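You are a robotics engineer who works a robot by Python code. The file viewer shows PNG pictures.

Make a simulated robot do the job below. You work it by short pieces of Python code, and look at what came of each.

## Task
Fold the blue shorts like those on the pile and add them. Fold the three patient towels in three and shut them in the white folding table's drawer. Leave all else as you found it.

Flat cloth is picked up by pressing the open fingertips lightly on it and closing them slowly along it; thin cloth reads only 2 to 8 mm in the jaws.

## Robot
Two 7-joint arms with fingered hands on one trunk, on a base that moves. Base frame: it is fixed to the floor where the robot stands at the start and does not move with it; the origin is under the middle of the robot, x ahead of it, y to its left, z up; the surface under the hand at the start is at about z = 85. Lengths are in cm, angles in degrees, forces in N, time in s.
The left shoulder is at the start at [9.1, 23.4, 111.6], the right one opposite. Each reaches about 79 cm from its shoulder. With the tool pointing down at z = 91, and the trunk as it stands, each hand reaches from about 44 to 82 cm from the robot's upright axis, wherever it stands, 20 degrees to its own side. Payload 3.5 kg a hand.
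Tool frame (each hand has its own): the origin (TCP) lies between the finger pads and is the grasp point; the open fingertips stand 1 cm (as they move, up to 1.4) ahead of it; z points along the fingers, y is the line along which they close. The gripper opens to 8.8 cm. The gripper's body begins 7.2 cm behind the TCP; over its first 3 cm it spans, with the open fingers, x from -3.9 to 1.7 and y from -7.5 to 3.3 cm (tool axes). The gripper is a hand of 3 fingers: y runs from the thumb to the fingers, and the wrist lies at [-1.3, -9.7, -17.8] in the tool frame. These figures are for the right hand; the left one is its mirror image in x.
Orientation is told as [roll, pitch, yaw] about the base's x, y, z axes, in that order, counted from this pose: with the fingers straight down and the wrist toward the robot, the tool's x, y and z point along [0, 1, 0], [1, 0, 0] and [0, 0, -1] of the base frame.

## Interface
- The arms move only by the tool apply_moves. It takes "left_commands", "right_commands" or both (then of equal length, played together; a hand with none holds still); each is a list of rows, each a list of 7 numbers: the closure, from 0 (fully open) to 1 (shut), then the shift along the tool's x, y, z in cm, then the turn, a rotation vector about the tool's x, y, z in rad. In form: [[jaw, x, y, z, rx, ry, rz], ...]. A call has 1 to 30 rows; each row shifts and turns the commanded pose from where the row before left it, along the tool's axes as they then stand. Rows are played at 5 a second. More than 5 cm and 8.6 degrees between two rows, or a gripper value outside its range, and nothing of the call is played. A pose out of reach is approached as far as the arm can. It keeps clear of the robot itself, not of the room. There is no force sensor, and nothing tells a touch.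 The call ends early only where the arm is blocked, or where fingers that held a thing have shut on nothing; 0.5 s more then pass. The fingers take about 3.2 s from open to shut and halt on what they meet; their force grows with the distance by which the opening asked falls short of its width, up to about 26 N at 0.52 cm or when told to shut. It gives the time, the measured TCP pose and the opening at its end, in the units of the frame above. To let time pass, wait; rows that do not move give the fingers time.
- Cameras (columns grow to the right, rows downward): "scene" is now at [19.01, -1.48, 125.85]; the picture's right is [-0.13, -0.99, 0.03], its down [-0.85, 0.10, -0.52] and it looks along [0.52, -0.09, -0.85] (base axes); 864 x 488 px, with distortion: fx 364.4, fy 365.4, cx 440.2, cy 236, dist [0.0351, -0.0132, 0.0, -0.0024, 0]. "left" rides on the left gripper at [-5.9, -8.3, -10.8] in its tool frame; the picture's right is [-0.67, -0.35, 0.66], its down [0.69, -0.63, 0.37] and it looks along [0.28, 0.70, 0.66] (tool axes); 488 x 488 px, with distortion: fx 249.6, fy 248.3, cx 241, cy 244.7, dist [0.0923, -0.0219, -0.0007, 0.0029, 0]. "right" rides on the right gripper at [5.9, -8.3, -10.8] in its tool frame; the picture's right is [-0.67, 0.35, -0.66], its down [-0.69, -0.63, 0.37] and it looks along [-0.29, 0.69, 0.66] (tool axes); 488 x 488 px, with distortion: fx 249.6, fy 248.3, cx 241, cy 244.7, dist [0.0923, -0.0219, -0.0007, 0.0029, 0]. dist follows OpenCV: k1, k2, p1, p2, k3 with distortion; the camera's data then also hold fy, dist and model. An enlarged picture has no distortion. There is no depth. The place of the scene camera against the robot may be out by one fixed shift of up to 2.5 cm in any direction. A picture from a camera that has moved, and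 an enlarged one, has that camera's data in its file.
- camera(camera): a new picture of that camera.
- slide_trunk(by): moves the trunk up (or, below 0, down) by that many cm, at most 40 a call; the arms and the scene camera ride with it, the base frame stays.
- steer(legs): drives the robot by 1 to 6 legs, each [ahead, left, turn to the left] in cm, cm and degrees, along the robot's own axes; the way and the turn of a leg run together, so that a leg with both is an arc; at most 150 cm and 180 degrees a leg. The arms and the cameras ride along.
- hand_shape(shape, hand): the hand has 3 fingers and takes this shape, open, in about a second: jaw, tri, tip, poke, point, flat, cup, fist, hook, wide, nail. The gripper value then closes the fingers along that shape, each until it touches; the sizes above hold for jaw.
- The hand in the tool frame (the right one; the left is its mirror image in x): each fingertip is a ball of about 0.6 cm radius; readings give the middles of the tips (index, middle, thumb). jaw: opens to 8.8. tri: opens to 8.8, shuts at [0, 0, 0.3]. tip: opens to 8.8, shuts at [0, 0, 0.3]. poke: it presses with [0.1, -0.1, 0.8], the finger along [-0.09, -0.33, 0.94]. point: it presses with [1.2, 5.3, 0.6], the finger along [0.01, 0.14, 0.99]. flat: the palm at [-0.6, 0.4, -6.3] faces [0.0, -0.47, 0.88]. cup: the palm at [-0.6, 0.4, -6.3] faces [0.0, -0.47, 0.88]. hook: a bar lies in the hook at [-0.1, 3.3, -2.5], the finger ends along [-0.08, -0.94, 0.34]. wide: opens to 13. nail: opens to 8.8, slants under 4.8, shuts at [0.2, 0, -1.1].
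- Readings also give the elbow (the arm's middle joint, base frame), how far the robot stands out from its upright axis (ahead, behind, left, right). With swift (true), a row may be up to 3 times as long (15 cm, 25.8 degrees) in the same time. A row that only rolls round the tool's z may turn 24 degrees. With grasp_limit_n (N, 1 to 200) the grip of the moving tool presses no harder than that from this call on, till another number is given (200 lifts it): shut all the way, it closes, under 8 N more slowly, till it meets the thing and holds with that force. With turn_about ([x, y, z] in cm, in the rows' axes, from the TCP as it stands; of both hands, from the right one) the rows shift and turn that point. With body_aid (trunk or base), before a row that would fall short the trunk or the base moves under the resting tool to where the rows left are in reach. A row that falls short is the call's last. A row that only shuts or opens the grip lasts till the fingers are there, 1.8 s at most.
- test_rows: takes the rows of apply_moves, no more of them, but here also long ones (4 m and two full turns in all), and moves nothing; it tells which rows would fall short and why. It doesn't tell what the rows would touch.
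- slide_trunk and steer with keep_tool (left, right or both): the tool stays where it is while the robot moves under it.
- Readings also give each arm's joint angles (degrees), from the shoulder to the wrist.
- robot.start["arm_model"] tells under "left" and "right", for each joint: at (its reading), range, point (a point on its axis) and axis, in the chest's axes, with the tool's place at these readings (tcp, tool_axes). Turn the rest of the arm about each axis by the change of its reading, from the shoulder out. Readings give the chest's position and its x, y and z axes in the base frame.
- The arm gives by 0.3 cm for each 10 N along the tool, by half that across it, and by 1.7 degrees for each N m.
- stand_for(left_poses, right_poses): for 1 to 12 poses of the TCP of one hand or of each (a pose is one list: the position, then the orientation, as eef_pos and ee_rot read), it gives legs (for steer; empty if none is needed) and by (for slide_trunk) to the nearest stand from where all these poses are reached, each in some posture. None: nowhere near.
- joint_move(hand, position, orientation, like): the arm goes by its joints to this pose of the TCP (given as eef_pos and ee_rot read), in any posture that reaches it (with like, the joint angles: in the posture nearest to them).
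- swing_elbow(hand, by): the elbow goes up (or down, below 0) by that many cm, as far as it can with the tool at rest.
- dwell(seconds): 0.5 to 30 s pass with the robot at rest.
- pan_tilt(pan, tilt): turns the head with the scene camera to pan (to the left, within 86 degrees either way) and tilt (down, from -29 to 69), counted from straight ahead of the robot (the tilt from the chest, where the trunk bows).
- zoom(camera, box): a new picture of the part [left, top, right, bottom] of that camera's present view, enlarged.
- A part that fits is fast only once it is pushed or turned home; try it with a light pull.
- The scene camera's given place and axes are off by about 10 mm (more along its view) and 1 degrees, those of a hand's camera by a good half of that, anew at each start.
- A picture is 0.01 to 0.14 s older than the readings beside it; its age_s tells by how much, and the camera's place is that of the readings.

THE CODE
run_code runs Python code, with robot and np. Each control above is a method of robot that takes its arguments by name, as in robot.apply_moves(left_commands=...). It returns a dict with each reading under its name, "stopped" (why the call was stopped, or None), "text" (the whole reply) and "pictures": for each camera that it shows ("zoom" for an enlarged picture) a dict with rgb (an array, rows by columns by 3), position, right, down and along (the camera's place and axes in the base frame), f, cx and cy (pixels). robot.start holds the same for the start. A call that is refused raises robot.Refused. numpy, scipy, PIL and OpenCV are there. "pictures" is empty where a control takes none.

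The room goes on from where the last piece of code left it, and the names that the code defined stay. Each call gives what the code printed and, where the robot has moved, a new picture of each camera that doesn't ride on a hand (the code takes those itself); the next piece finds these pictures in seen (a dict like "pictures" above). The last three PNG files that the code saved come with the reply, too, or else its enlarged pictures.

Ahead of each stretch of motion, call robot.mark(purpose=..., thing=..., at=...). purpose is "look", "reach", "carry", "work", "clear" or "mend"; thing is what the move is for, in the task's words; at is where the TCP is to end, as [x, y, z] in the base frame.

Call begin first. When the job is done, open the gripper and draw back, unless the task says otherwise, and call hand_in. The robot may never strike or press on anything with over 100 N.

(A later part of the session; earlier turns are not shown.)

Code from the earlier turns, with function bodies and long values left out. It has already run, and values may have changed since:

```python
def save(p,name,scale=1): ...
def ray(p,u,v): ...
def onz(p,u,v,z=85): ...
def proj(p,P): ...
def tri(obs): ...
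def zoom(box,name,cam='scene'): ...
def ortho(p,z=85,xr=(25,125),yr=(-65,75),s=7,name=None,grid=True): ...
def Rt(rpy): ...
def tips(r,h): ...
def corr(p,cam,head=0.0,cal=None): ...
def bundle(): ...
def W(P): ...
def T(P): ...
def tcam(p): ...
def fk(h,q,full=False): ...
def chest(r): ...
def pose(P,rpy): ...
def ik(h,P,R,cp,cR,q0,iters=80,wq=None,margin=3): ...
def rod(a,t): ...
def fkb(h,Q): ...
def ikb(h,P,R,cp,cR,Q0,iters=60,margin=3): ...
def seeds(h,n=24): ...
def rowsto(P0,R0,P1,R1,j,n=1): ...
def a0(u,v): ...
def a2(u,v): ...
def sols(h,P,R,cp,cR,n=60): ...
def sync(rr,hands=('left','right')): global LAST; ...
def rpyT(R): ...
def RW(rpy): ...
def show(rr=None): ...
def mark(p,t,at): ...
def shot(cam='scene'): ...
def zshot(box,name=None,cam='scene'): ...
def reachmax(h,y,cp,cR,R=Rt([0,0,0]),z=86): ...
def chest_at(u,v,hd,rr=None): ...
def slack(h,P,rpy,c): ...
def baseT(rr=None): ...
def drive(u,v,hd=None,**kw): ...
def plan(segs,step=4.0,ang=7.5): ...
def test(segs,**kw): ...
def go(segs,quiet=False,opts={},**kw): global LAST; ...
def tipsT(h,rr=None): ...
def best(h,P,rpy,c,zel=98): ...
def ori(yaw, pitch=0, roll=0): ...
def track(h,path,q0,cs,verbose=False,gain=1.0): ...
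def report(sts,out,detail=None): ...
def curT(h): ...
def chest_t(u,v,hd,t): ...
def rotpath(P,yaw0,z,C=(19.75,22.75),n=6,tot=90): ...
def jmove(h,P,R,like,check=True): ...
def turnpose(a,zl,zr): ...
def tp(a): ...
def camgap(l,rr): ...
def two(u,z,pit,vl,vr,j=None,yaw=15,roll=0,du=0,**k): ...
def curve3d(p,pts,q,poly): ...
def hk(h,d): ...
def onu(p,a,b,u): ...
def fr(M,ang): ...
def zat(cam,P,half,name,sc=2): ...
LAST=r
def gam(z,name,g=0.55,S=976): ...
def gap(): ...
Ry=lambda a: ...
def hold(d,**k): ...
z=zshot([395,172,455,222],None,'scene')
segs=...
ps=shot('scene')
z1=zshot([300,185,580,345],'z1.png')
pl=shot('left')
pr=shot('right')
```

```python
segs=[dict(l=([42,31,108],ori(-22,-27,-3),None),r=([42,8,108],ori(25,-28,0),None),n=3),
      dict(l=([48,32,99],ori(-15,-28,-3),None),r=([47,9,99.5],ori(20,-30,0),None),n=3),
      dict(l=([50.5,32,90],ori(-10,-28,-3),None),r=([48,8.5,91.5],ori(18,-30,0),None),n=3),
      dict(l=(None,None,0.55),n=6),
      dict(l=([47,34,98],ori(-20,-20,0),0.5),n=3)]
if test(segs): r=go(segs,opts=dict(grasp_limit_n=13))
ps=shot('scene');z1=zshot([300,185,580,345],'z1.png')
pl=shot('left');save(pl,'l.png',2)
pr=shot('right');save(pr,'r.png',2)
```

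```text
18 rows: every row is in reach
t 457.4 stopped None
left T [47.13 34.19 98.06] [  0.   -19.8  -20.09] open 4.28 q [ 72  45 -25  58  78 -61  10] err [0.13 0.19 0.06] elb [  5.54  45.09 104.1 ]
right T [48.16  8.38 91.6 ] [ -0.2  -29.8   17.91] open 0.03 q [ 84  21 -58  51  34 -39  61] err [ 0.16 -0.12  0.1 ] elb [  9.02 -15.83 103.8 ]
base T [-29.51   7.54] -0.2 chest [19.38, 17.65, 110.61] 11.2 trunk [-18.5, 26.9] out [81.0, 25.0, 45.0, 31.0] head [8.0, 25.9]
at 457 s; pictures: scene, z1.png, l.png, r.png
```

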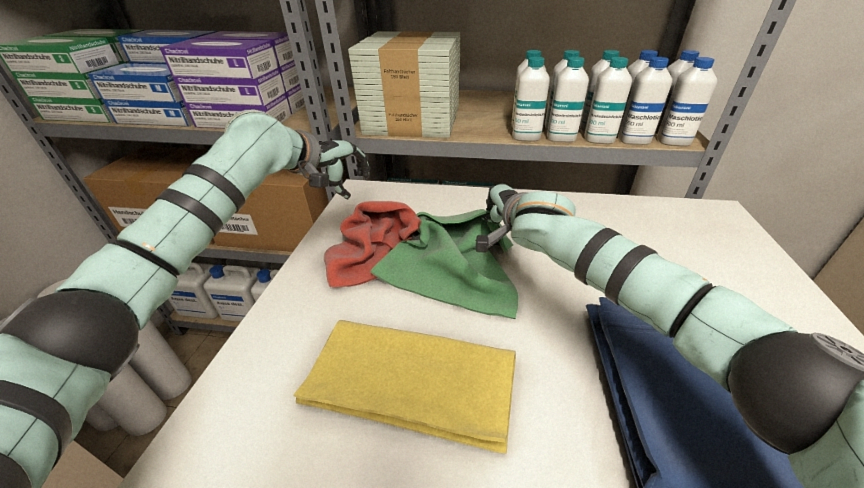

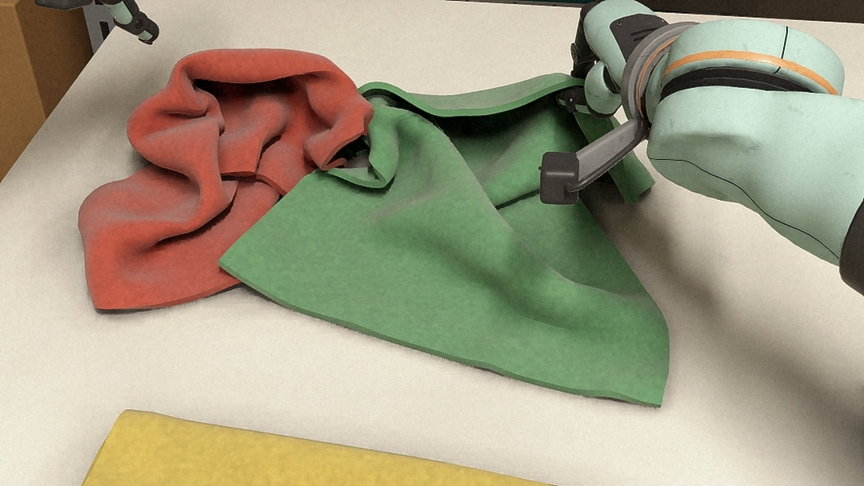

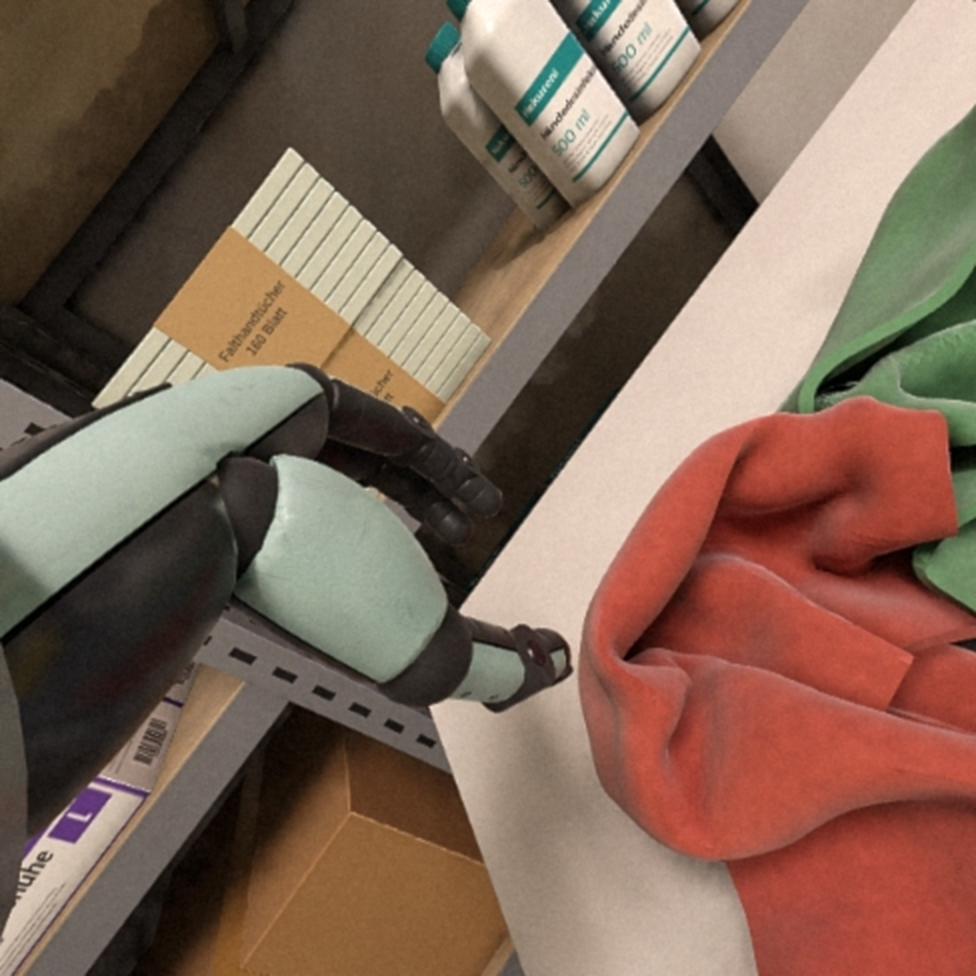

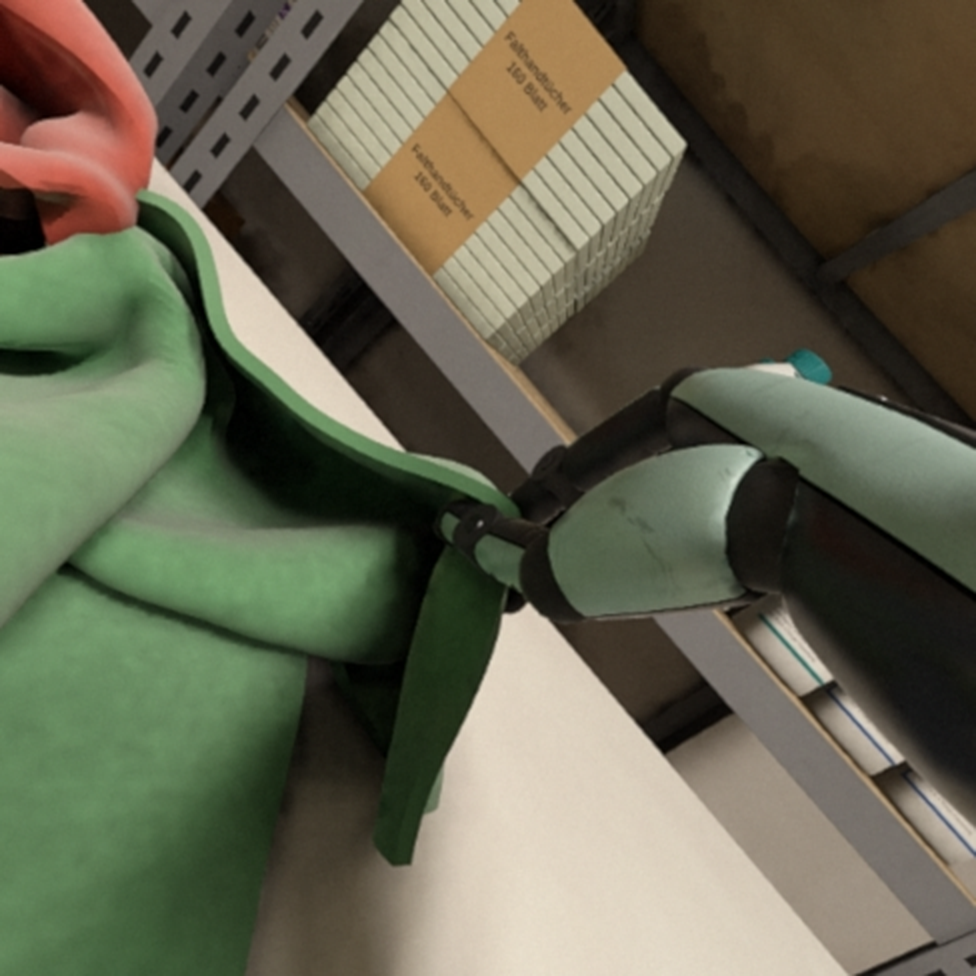

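```python
mark('mend','green patient towel',[35.5,25,92.5])
segs=[dict(l=([35.5,26,92.5],ori(-25,-6,0),0.48),n=5)]
if test(segs): r=go(segs)
pl=shot('left');save(pl,'l.png',2)
ortho(pl,85.6,(27,47),(12,36),36,'o.png')
z=zat('left',[37,27,86],70,'zl.png')
```

```text
5 rows: every row is in reach
t 458.8 stopped None
left T [35.56 26.16 92.49] [  0.2   -5.6  -24.89] open 4.43 q [ 64  50 -34  89  80 -79  40] err [ 0.06  0.16 -0.01] elb [  2.84  48.14 101.7 ]
right T [48.16  8.36 91.61] [ -0.2  -29.8   17.91] open 0.03 q [ 84  21 -58  50  34 -39  61] err [ 0.16 -0.14  0.11] elb [  9.02 -15.83 103.8 ]
base T [-29.51   7.54] -0.2 chest [19.35, 17.63, 110.62] 11.2 trunk [-18.5, 26.9] out [80.0, 25.0, 48.0, 31.0] head [8.0, 25.9]
at 459 s; pictures: scene, l.png, o.png, zl.png
```

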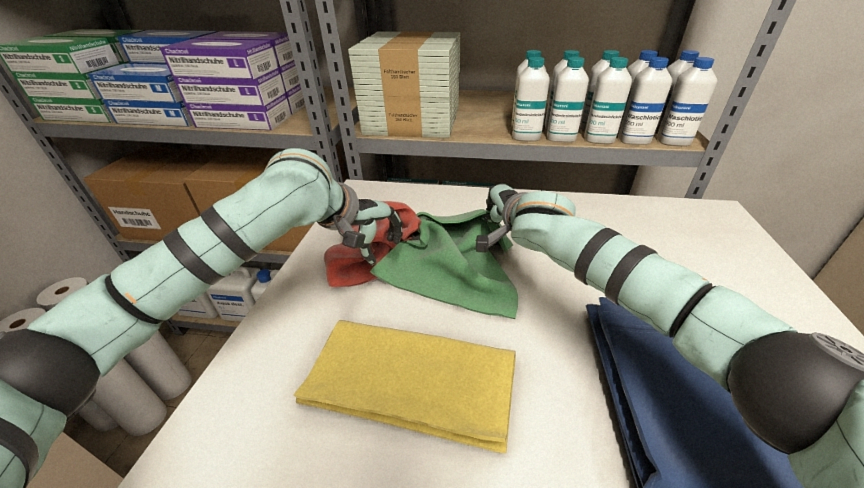

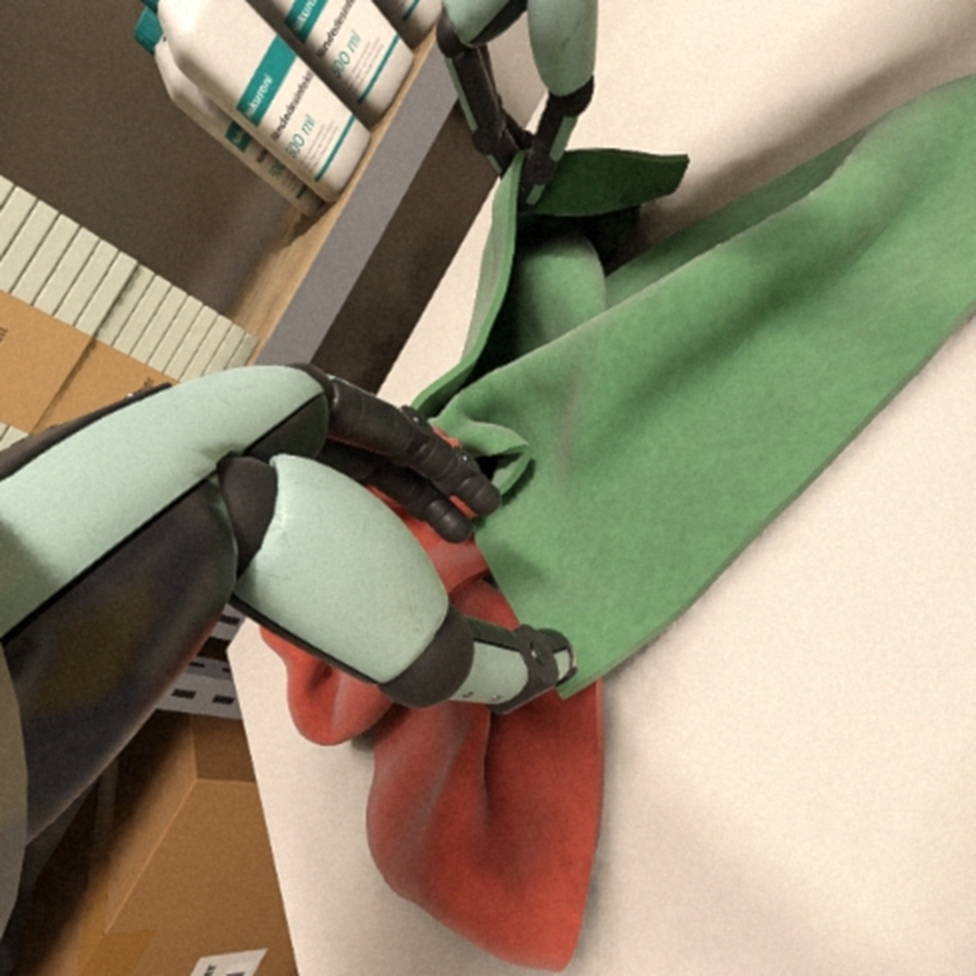

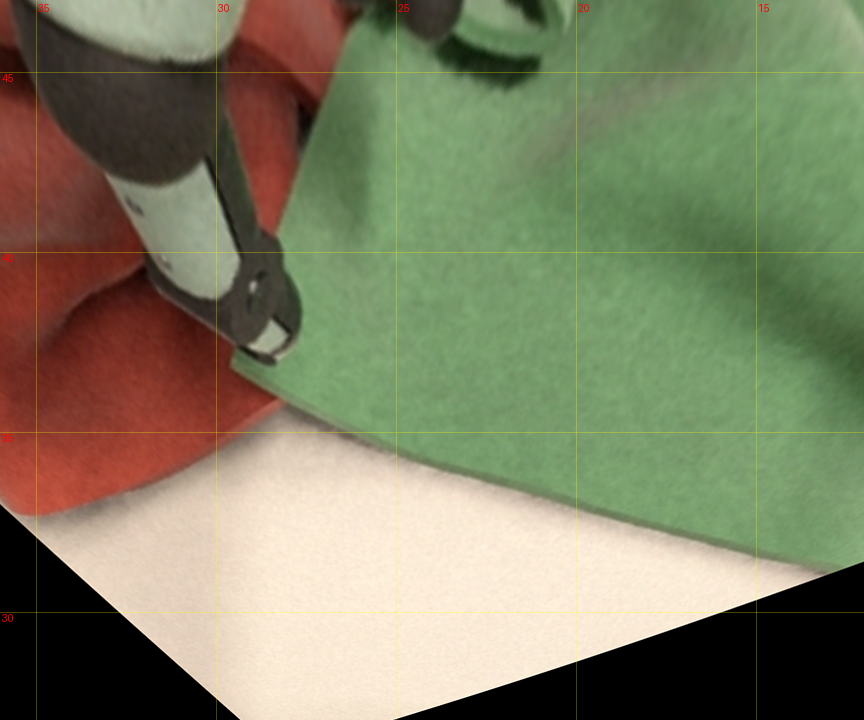

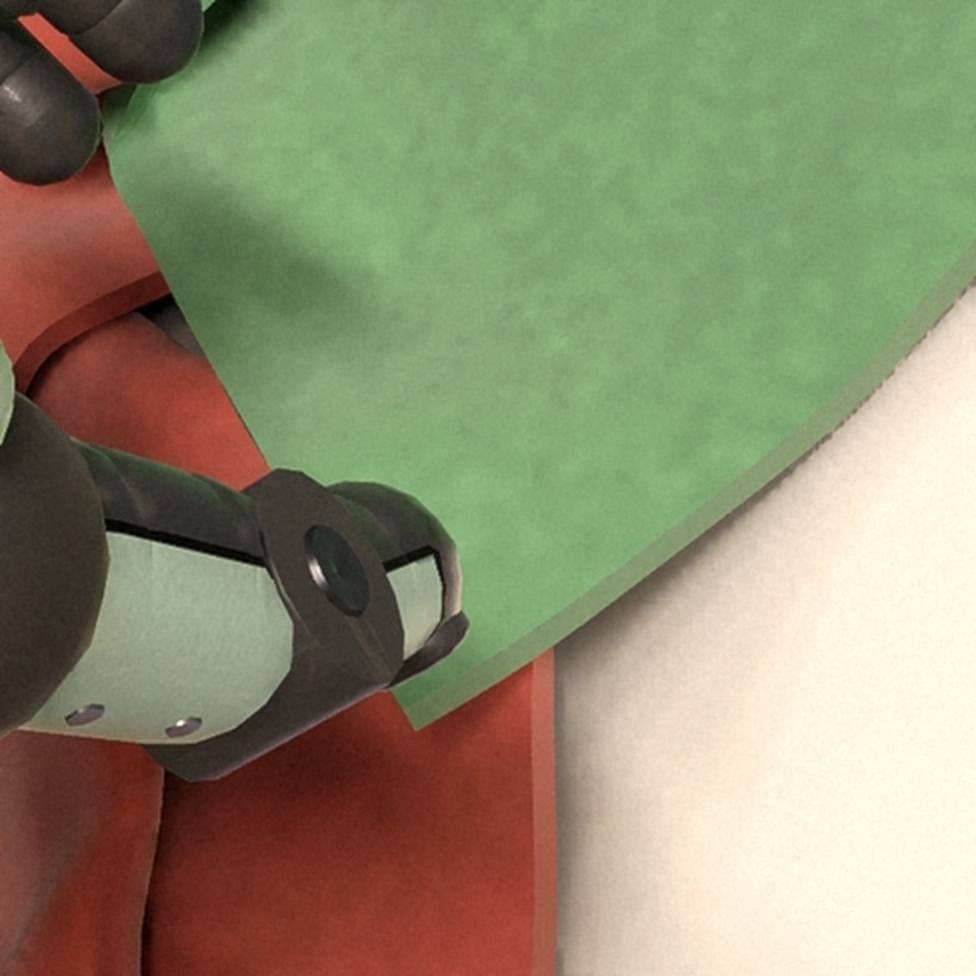

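```python
zs=zshot([385,195,455,260],'zs.png')
zl=zshot([205,185,290,270],None,'left');gam(zl,'zl.png',.8)
zr=zshot([0,70,130,200],None,'right');gam(zr,'zr.png',.8)
print(tri([(z1,385,183),(pl,263,228)]),tri([(z1,330,172),(pl,248,247)]))
```

```text
(array([44.53, 21.22, 86.57]), [np.float64(0.015773225660664494), np.float64(0.015773225660668983)]) (array([41.54, 23.9 , 89.47]), [np.float64(0.04603109293140818), np.float64(0.04603109293141265)])
at 459 s; pictures: zs.png, zl.png, zr.png
```

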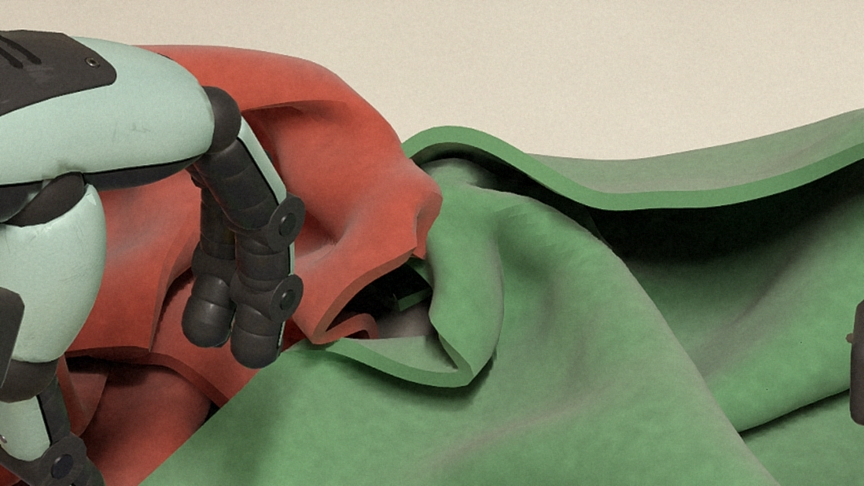

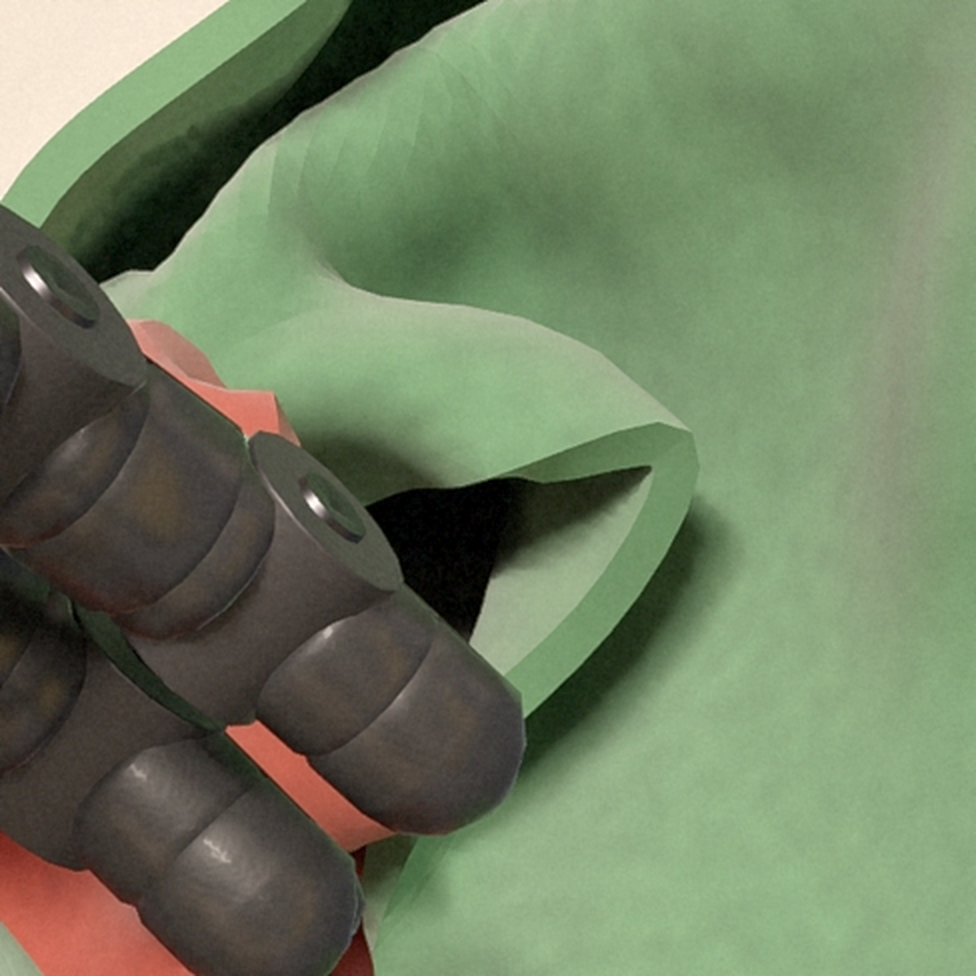

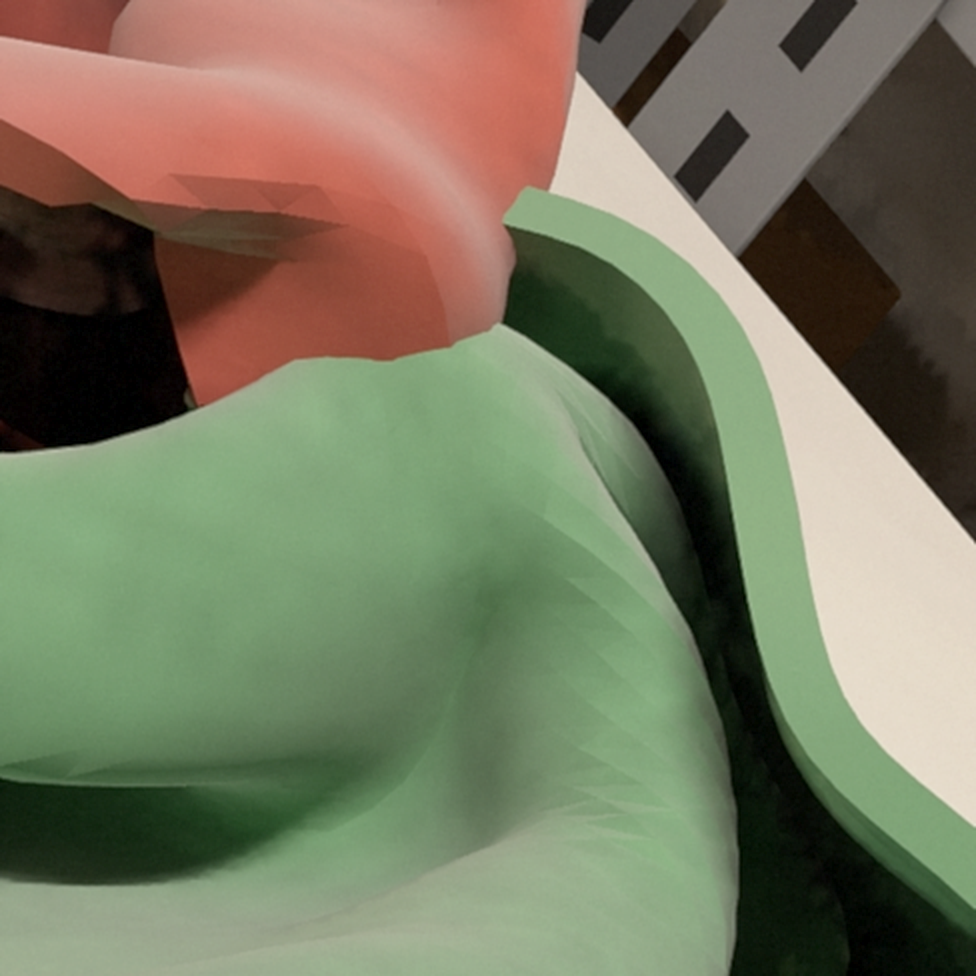

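```python
zl=zshot([205,185,290,270],None,'left');s=488/976
print('lip',np.round(curve3d(zl,[(680*s,450*s),(660*s,540*s),(600*s,630*s),(540*s,695*s),(430*s,850*s)],zs,[(468,376),(440,380),(400,371),(360,354),(330,345),(300,343)]),1))
print('leg',np.round(curve3d(zl,[(650*s,445*s),(580*s,460*s),(500*s,478*s),(400*s,492*s)],zs,[(466,372),(445,345),(432,320),(432,290),(425,260)]),1))
print('crest',np.round(curve3d(zl,[(640*s,385*s),(560*s,335*s),(450*s,302*s),(350*s,285*s)],zs,[(472,370),(495,345),(503,310),(498,260),(495,220)]),1))
print('K2',tri([(zl,275*s,392*s),(zs,421,258)]))
u0,v0,h0=baseT();cs=[chest_t(u0,v0,h0,0),chest_t(u0+4,v0,h0,0)]
for o in [(-50,-10,0),(-60,-10,10),(-70,-10,15),(-45,-15,10)]:
    print(o);report([0,4],track('left',[(T(LAST['left_eef_pos']),ori(-25,-6)),([45.5,21.5,92],ori(*o)),([45.5,21.5,87],ori(*o))],LAST['left_joint angles'],cs))
```

```text
lip [[39.6 21.9 90.6  0. ]
 [42.9 21.9 87.7  0. ]
 [43.8 22.7 87.1  0. ]
 [44.2 23.4 87.   0. ]
 [47.  25.  85.   0. ]]
leg [[43.4 21.2 87.9  0. ]
 [43.6 21.6 88.3  0. ]
 [44.2 22.  88.4  0. ]
 [45.8 22.4 88.2  0. ]]
crest [[44.4 20.6 87.5  0. ]
 [45.4 20.5 87.8  0. ]
 [46.2 20.6 88.5  0. ]
 [47.1 20.9 88.9  0. ]]
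K2 (array([44.63, 22.33, 90.34]), [np.float64(0.16514365329636768), np.float64(0.16514365329636455)])
(-50, -10, 0)
0 57/101 13/108 8/106
4 45/101 50/102 47/100
(-60, -10, 10)
0 57/101 27/106 18/105
4 45/101 49/102 51/100
(-70, -10, 15)
0 57/101 20/107 9/106
4 45/101 48/102 49/100
(-45, -15, 10)
0 57/101 50/102 46/100
4 45/101 51/100 59/98
at 459 s; pictures: 759_zoom.png
```

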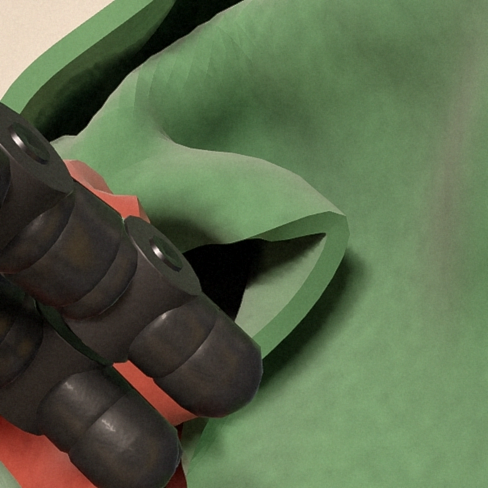

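```python
mark('mend','green patient towel',[35.2,24.1,86.0])
R=ori(-20,-6,0)
segs=[dict(l=([35.2,23.9,88],R,0.6),n=2),dict(l=([35.2,23.9,86.05],R,0.6),n=2),dict(l=([35.2,23.9,86.0],ori(-20,-4,0),1.0),n=9),dict(l=(None,None,1.0),n=2)]
if test(segs): r=go(segs,opts=dict(grasp_limit_n=15))
print(LAST['left_fingertips'])
segs=[dict(l=([34,24.5,90],ori(-22,-12,0),None),n=2)]
if not r['stopped'] and r['left_opening']>0.2: r=go(segs,opts=dict(grasp_limit_n=15))
pl=shot('left');save(pl,'l.png',2)
```

```text
15 rows: every row is in reach
t 462.2 stopped None
left T [35.24 23.99 86.14] [ -0.2   -3.8  -20.19] open 0.71 q [ 61  44 -38  88  69 -76  46] err [0.04 0.09 0.14] elb [ 2.7  46.21 98.6 ]
right T [48.14  8.34 91.63] [ -0.2  -29.8   17.91] open 0.03 q [ 84  21 -58  50  34 -39  61] err [ 0.14 -0.16  0.13] elb [  9.02 -15.83 103.8 ]
base T [-29.51   7.54] -0.2 chest [19.3, 17.63, 110.62] 11.2 trunk [-18.5, 26.9] out [80.0, 25.0, 47.0, 31.0] head [8.0, 25.9]
[[-0.55, 0.83, 0.26], [0.87, 0.67, 0.13], [-0.15, -0.47, 0.13]]
t 463.2 stopped None
left T [33.99 24.67 90.01] [  0.   -11.9  -22.29] open 0.43 q [ 57  50 -34  98  66 -72  46] err [-0.01  0.17  0.01] elb [ 0.81 48.98 98.8 ]
right T [48.14  8.36 91.62] [ -0.2  -29.8   17.91] open 0.03 q [ 84  21 -58  50  34 -39  61] err [ 0.14 -0.14  0.12] elb [  9.02 -15.83 103.8 ]
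base T [-29.51   7.54] -0.2 chest [19.32, 17.66, 110.62] 11.2 trunk [-18.5, 26.9] out [80.0, 25.0, 49.0, 31.0] head [8.0, 25.9]
at 463 s; pictures: scene, l.png
```

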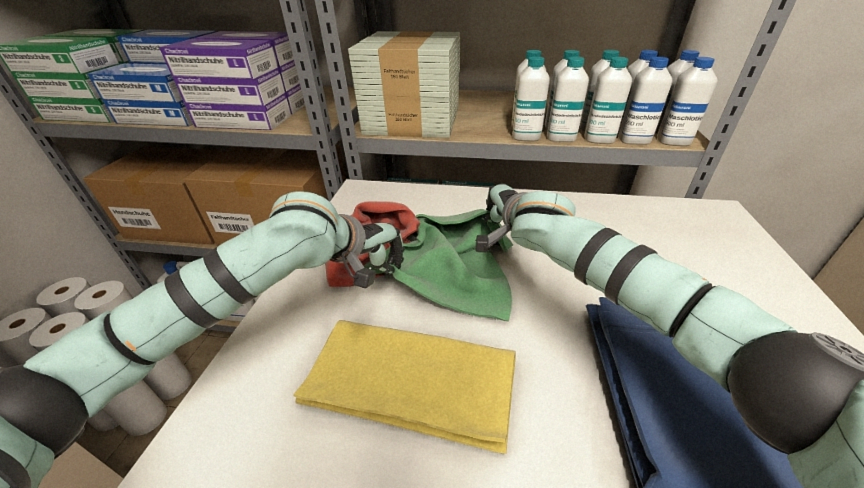

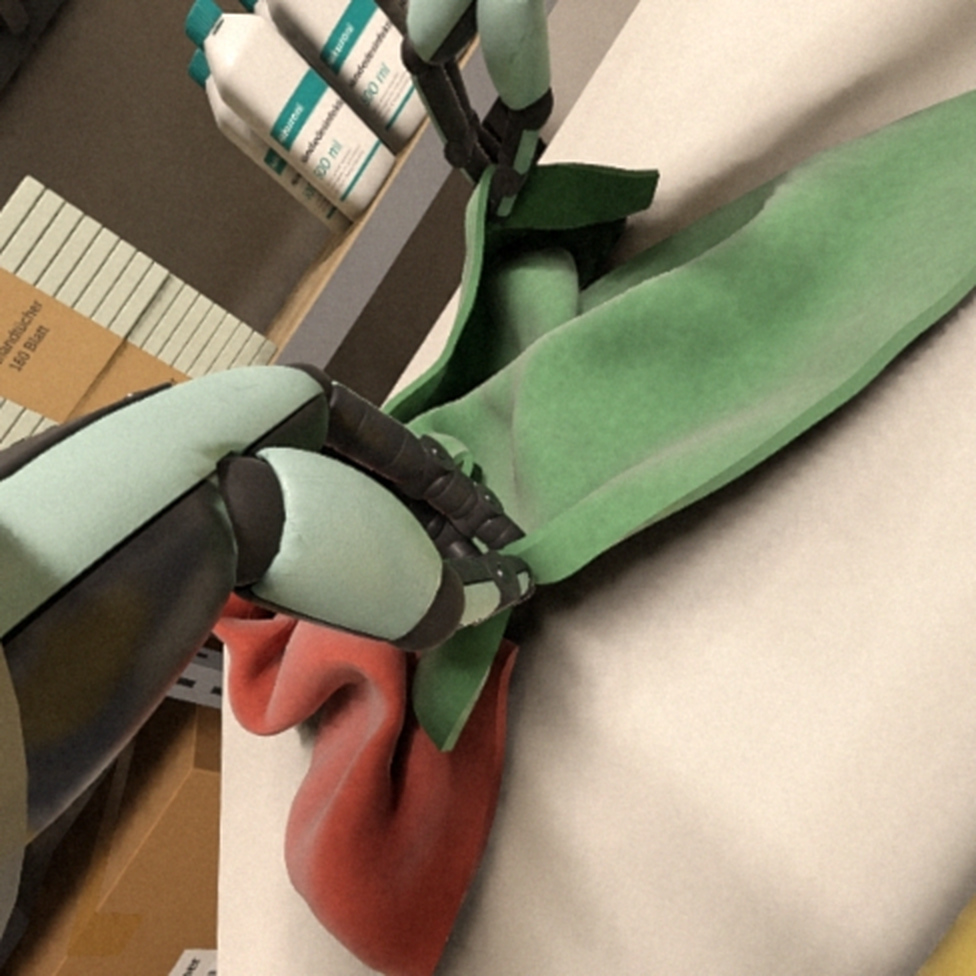

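```python
mark('mend','green patient towel',[35,38,104])
RL=ori(-25,-22,0);RR=ori(20,-24,0)
def hold(d,**k): return dict(l=([36,19+.5*d,104],RL,None),r=([37,19-.5*d,104],RR,None),**k)
segs=[dict(l=([34,29,97],None,None),r=([44,6,98],None,None),n=3),hold(34,n=3)]
if test(segs):
    r=go(segs,opts=dict(grasp_limit_n=16));print(gap())
    d=34
    for k in range(6):
        d+=1.5
        r=go([hold(d,n=2)],quiet=True,opts=dict(grasp_limit_n=16));g=gap();print(d,g,LAST['left_fingertips'][2],LAST['right_fingertips'][2])
        if g[1]>0.2 or r['stopped']: break
ps=shot('scene');z1=zshot([270,130,590,330],'z1.png')
z=zat('scene',[36,15,103],45,'z2.png',1);gam(z,'z2.png',.7,1100)
```

```text
6 rows: every row is in reach
t 465.3 stopped None
left T [ 36.23  36.13 104.  ] [  0.   -21.7  -25.29] open 0.15 q [ 60  64 -20  92  90 -68  23] err [0.23 0.13 0.  ] elb [ -1.71  54.17 105.  ]
right T [ 37.15   1.94 104.03] [ -0.3  -24.1   20.11] open 0.0 q [ 85  47 -52  95  62 -73  70] err [ 0.15 -0.06  0.03] elb [  7.29 -28.38 109.1 ]
base T [-29.51   7.54] -0.2 chest [19.39, 17.63, 110.55] 11.3 trunk [-18.5, 26.9] out [69.0, 25.0, 54.0, 43.0] head [8.0, 25.9]
(34.2, -0.19, 0.15, 0.0)
35.5 (35.67, -0.16, 0.09, 0.0) [-0.16, -0.35, 0.09] [1.72, 0.51, -0.29]
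37.0 (37.12, -0.11, 0.09, 0.0) [-0.16, -0.35, 0.09] [1.72, 0.51, -0.29]
38.5 (38.71, -0.2, 0.06, 0.0) [-0.05, -0.3, 0.11] [1.72, 0.51, -0.29]
40.0 (39.95, 0.07, 0.03, 0.0) [-0.04, -0.16, 0.08] [1.72, 0.51, -0.29]
41.5 (41.24, 0.27, 0.0, 0.0) [0.13, 0.0, 0.07] [1.72, 0.51, -0.29]
at 470 s; pictures: scene, z1.png, z2.png
```

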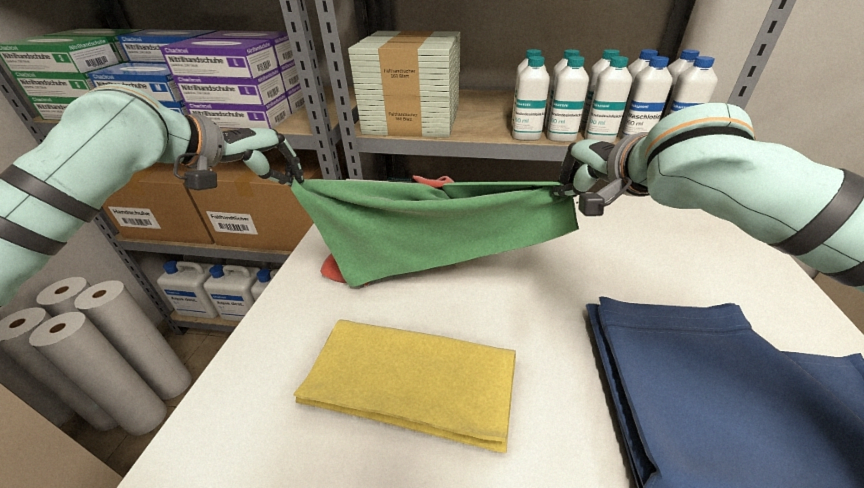

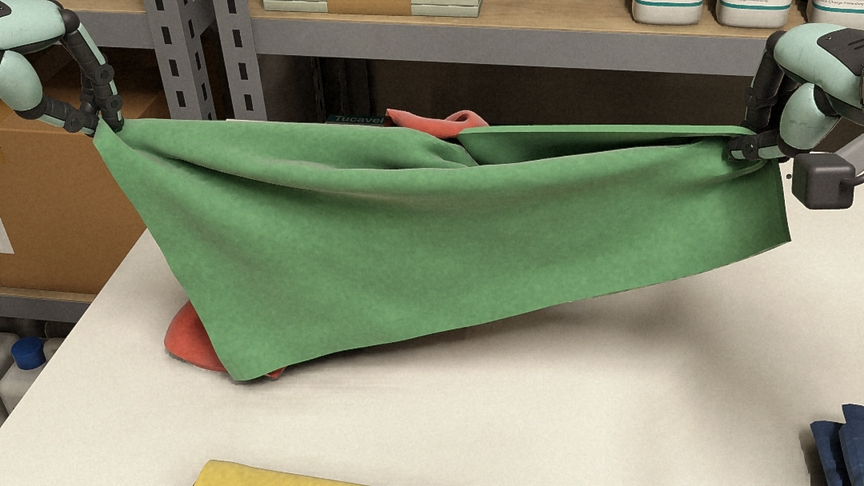

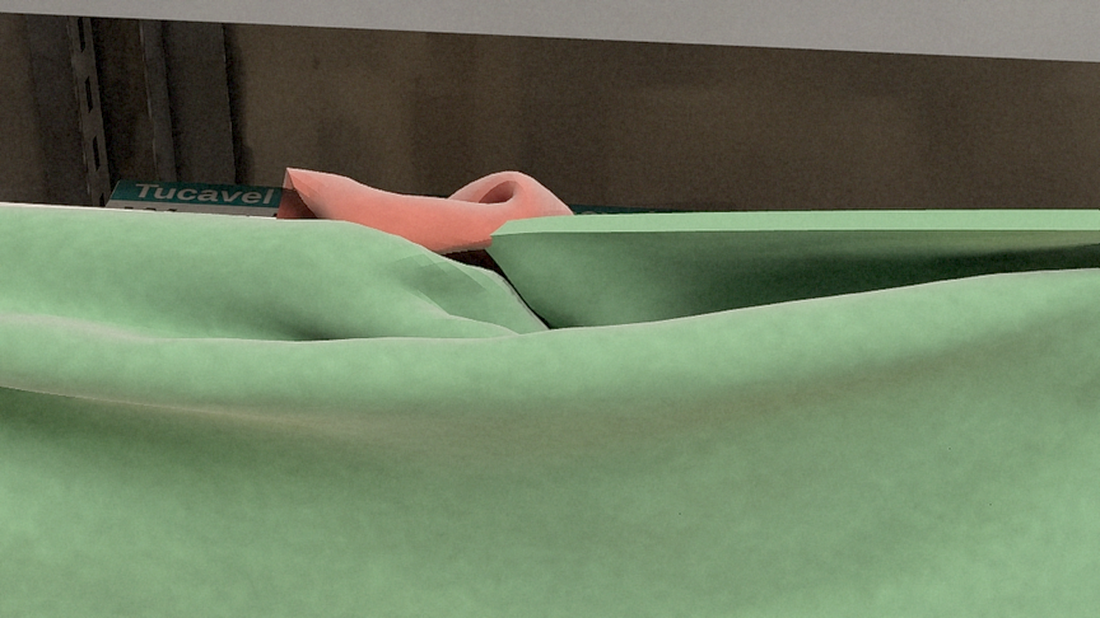

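```python
pl=shot('left');save(pl,'l.png',2)
pr=shot('right');save(pr,'r.png',2)
print(proj(pl,[37,17,103]),proj(pr,[37,17,103]))
```

```text
[[448.57  12.56]] [[33.94 45.03]]
at 470 s; pictures: l.png, r.png
```

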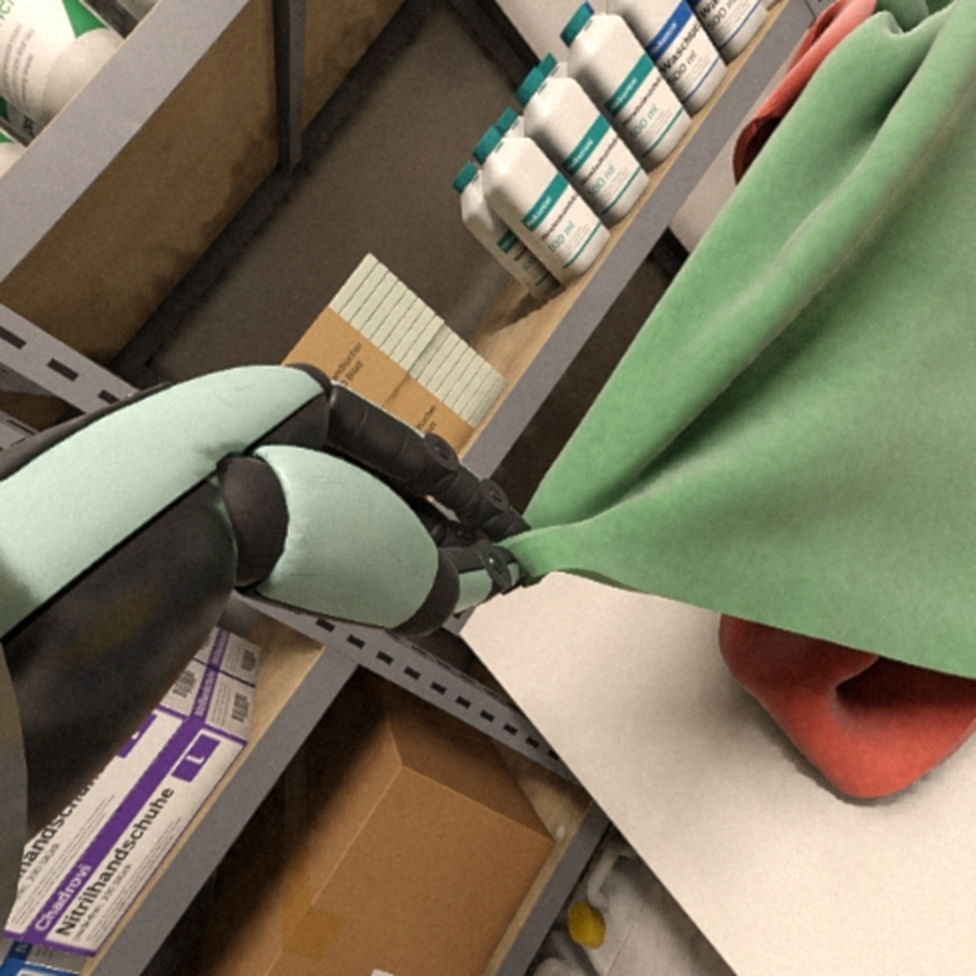

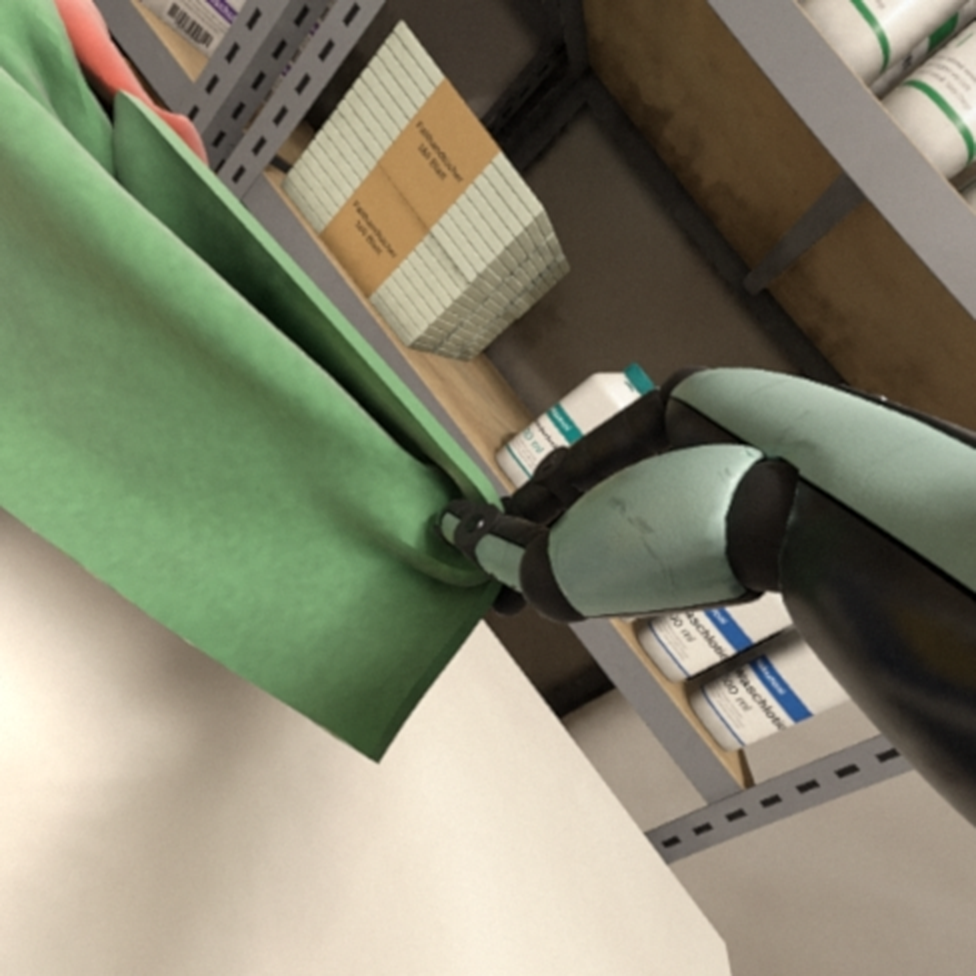

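```python
import time
mark('mend','link of the red and green towels',[28,7,89])
segs=[dict(l=([35,34,102],None,None),r=([39,-1,102],None,None),n=2),
      dict(l=([31,22,97],ori(-15,-18),None),r=([43,-5,97],ori(22,-24),None),n=4),
      dict(l=([29,8,89.5],ori(-10,-12),None),r=([44,-5,91],ori(22,-24),None),n=4),
      dict(l=(None,None,0.6),n=5),
      dict(l=([33,14,97],ori(-5,-8),0.7),n=3)]
t0=time.time();s0=LAST['time']
if test(segs): r=go(segs,opts=dict(grasp_limit_n=13))
print(time.time()-t0, LAST['time']-s0)
ps=shot('scene');z1=zshot([330,190,630,360],'z1.png')
pl=shot('left');save(pl,'l.png',2)
pr=shot('right');save(pr,'r.png',2)
```

```text
19 rows: every row is in reach
t 476.1 stopped None
left T [33.04 14.16 96.91] [-0.   -7.9  -5.29] open 1.92 q [  73   32  -37   96   67 -110   85] err [ 0.04  0.16 -0.09] elb [  7.18  38.69 101.2 ]
right T [44.22 -5.14 91.08] [ -0.2  -23.9   21.91] open 0.06 q [ 74  44 -54  74  55 -43  44] err [ 0.22 -0.14  0.08] elb [  5.88 -28.91 103.2 ]
base T [-29.51   7.54] -0.2 chest [19.32, 17.53, 110.62] 11.2 trunk [-18.5, 26.9] out [76.0, 25.0, 38.0, 44.0] head [8.0, 25.9]
24.610832929611206 6.600000000000023
at 476 s; pictures: scene, z1.png, l.png, r.png
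```

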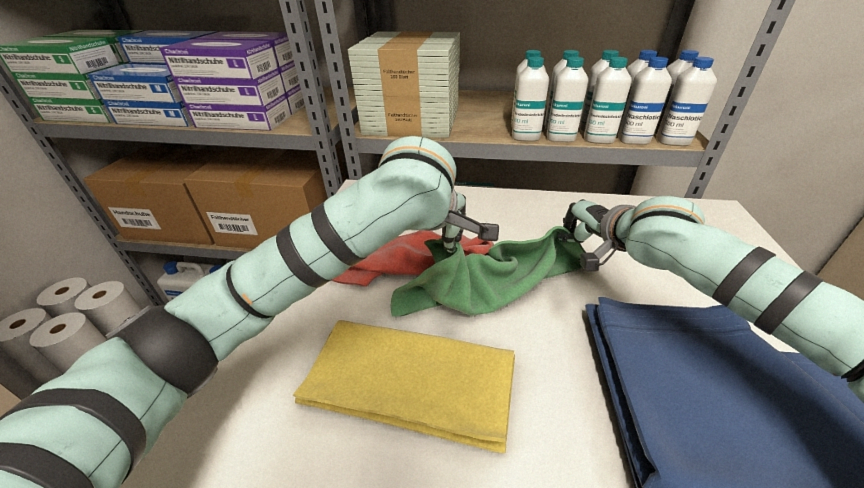

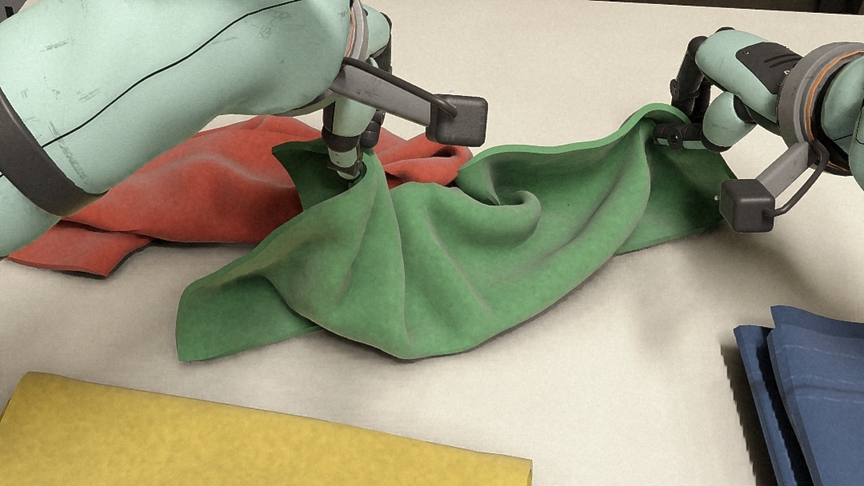

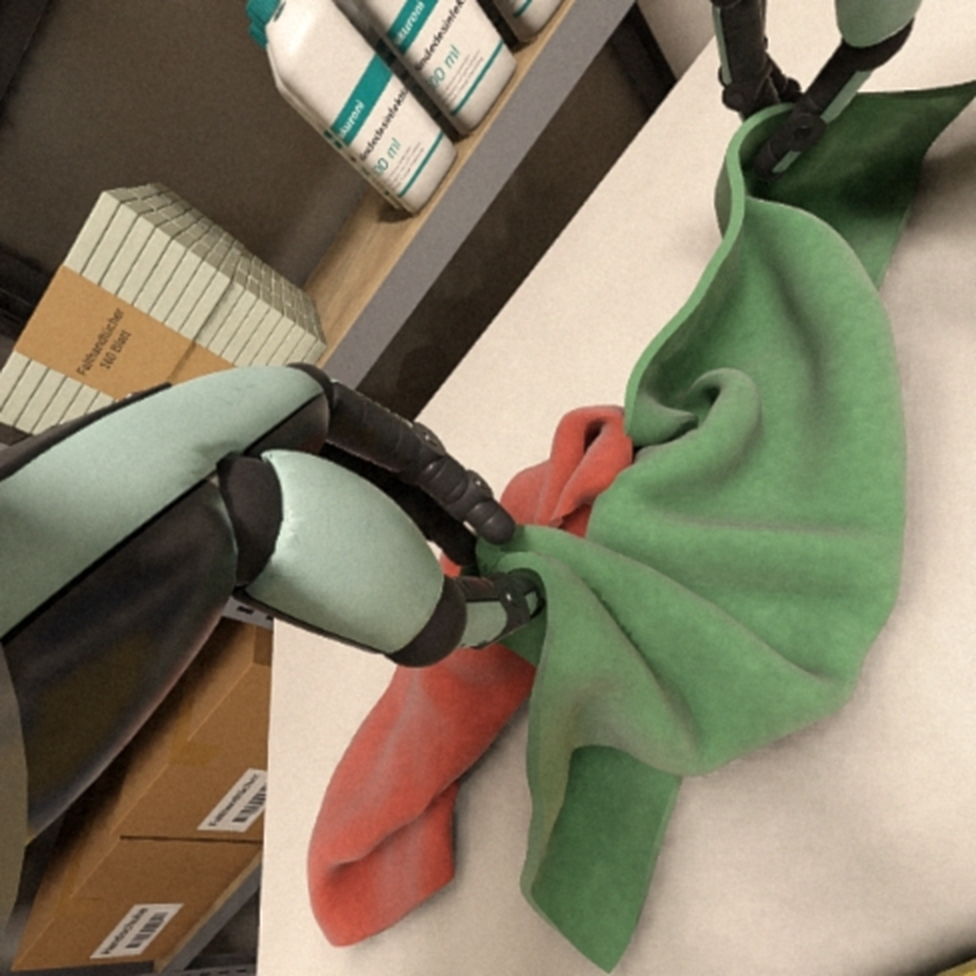

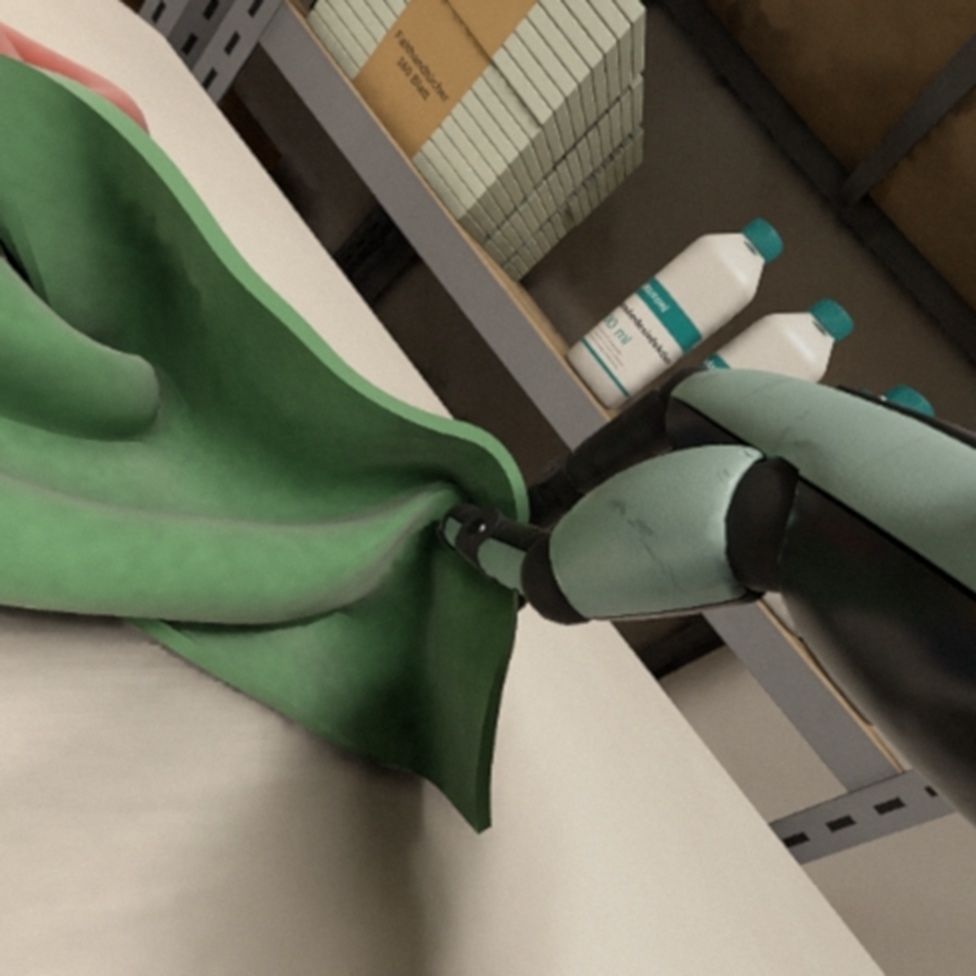

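```python
print(LAST['left_fingertips'])
segs=[dict(l=([29.5,10,89.5],ori(-5,5),0.45),n=4),dict(l=([27,10.5,89],ori(-5,15),0.35),n=3),dict(l=([26,12,96],ori(-5,10),0.35),n=3)]
if test(segs): r=go(segs)
print(LAST['left_fingertips'])
ps=shot('scene');z1=zshot([330,190,630,360],'z1.png')
pl=shot('left');save(pl,'l.png',2)
```

```text
[[-0.51, 1.46, 0.29], [1.02, 1.76, 0.29], [-0.01, -1.02, 0.23]]
10 rows: every row is in reach
t 478.6 stopped None
left T [25.98 12.22 95.97] [ 0.2  10.1  -5.29] open 5.92 q [  78   31  -41   97   96 -131  104] err [-0.02  0.22 -0.03] elb [  8.13  37.62 103.3 ]
right T [44.15 -5.13 91.09] [ -0.2  -23.9   21.91] open 0.06 q [ 74  44 -54  74  55 -43  44] err [ 0.15 -0.13  0.09] elb [  5.88 -28.91 103.2 ]
base T [-29.51   7.54] -0.2 chest [19.3, 17.52, 110.62] 11.2 trunk [-18.5, 26.9] out [76.0, 25.0, 37.0, 44.0] head [8.0, 25.9]
[[-0.51, 3.5, 0.31], [0.87, 3.44, 0.33], [-0.03, -3.52, 0.27]]
at 479 s; pictures: scene, z1.png, l.png
```

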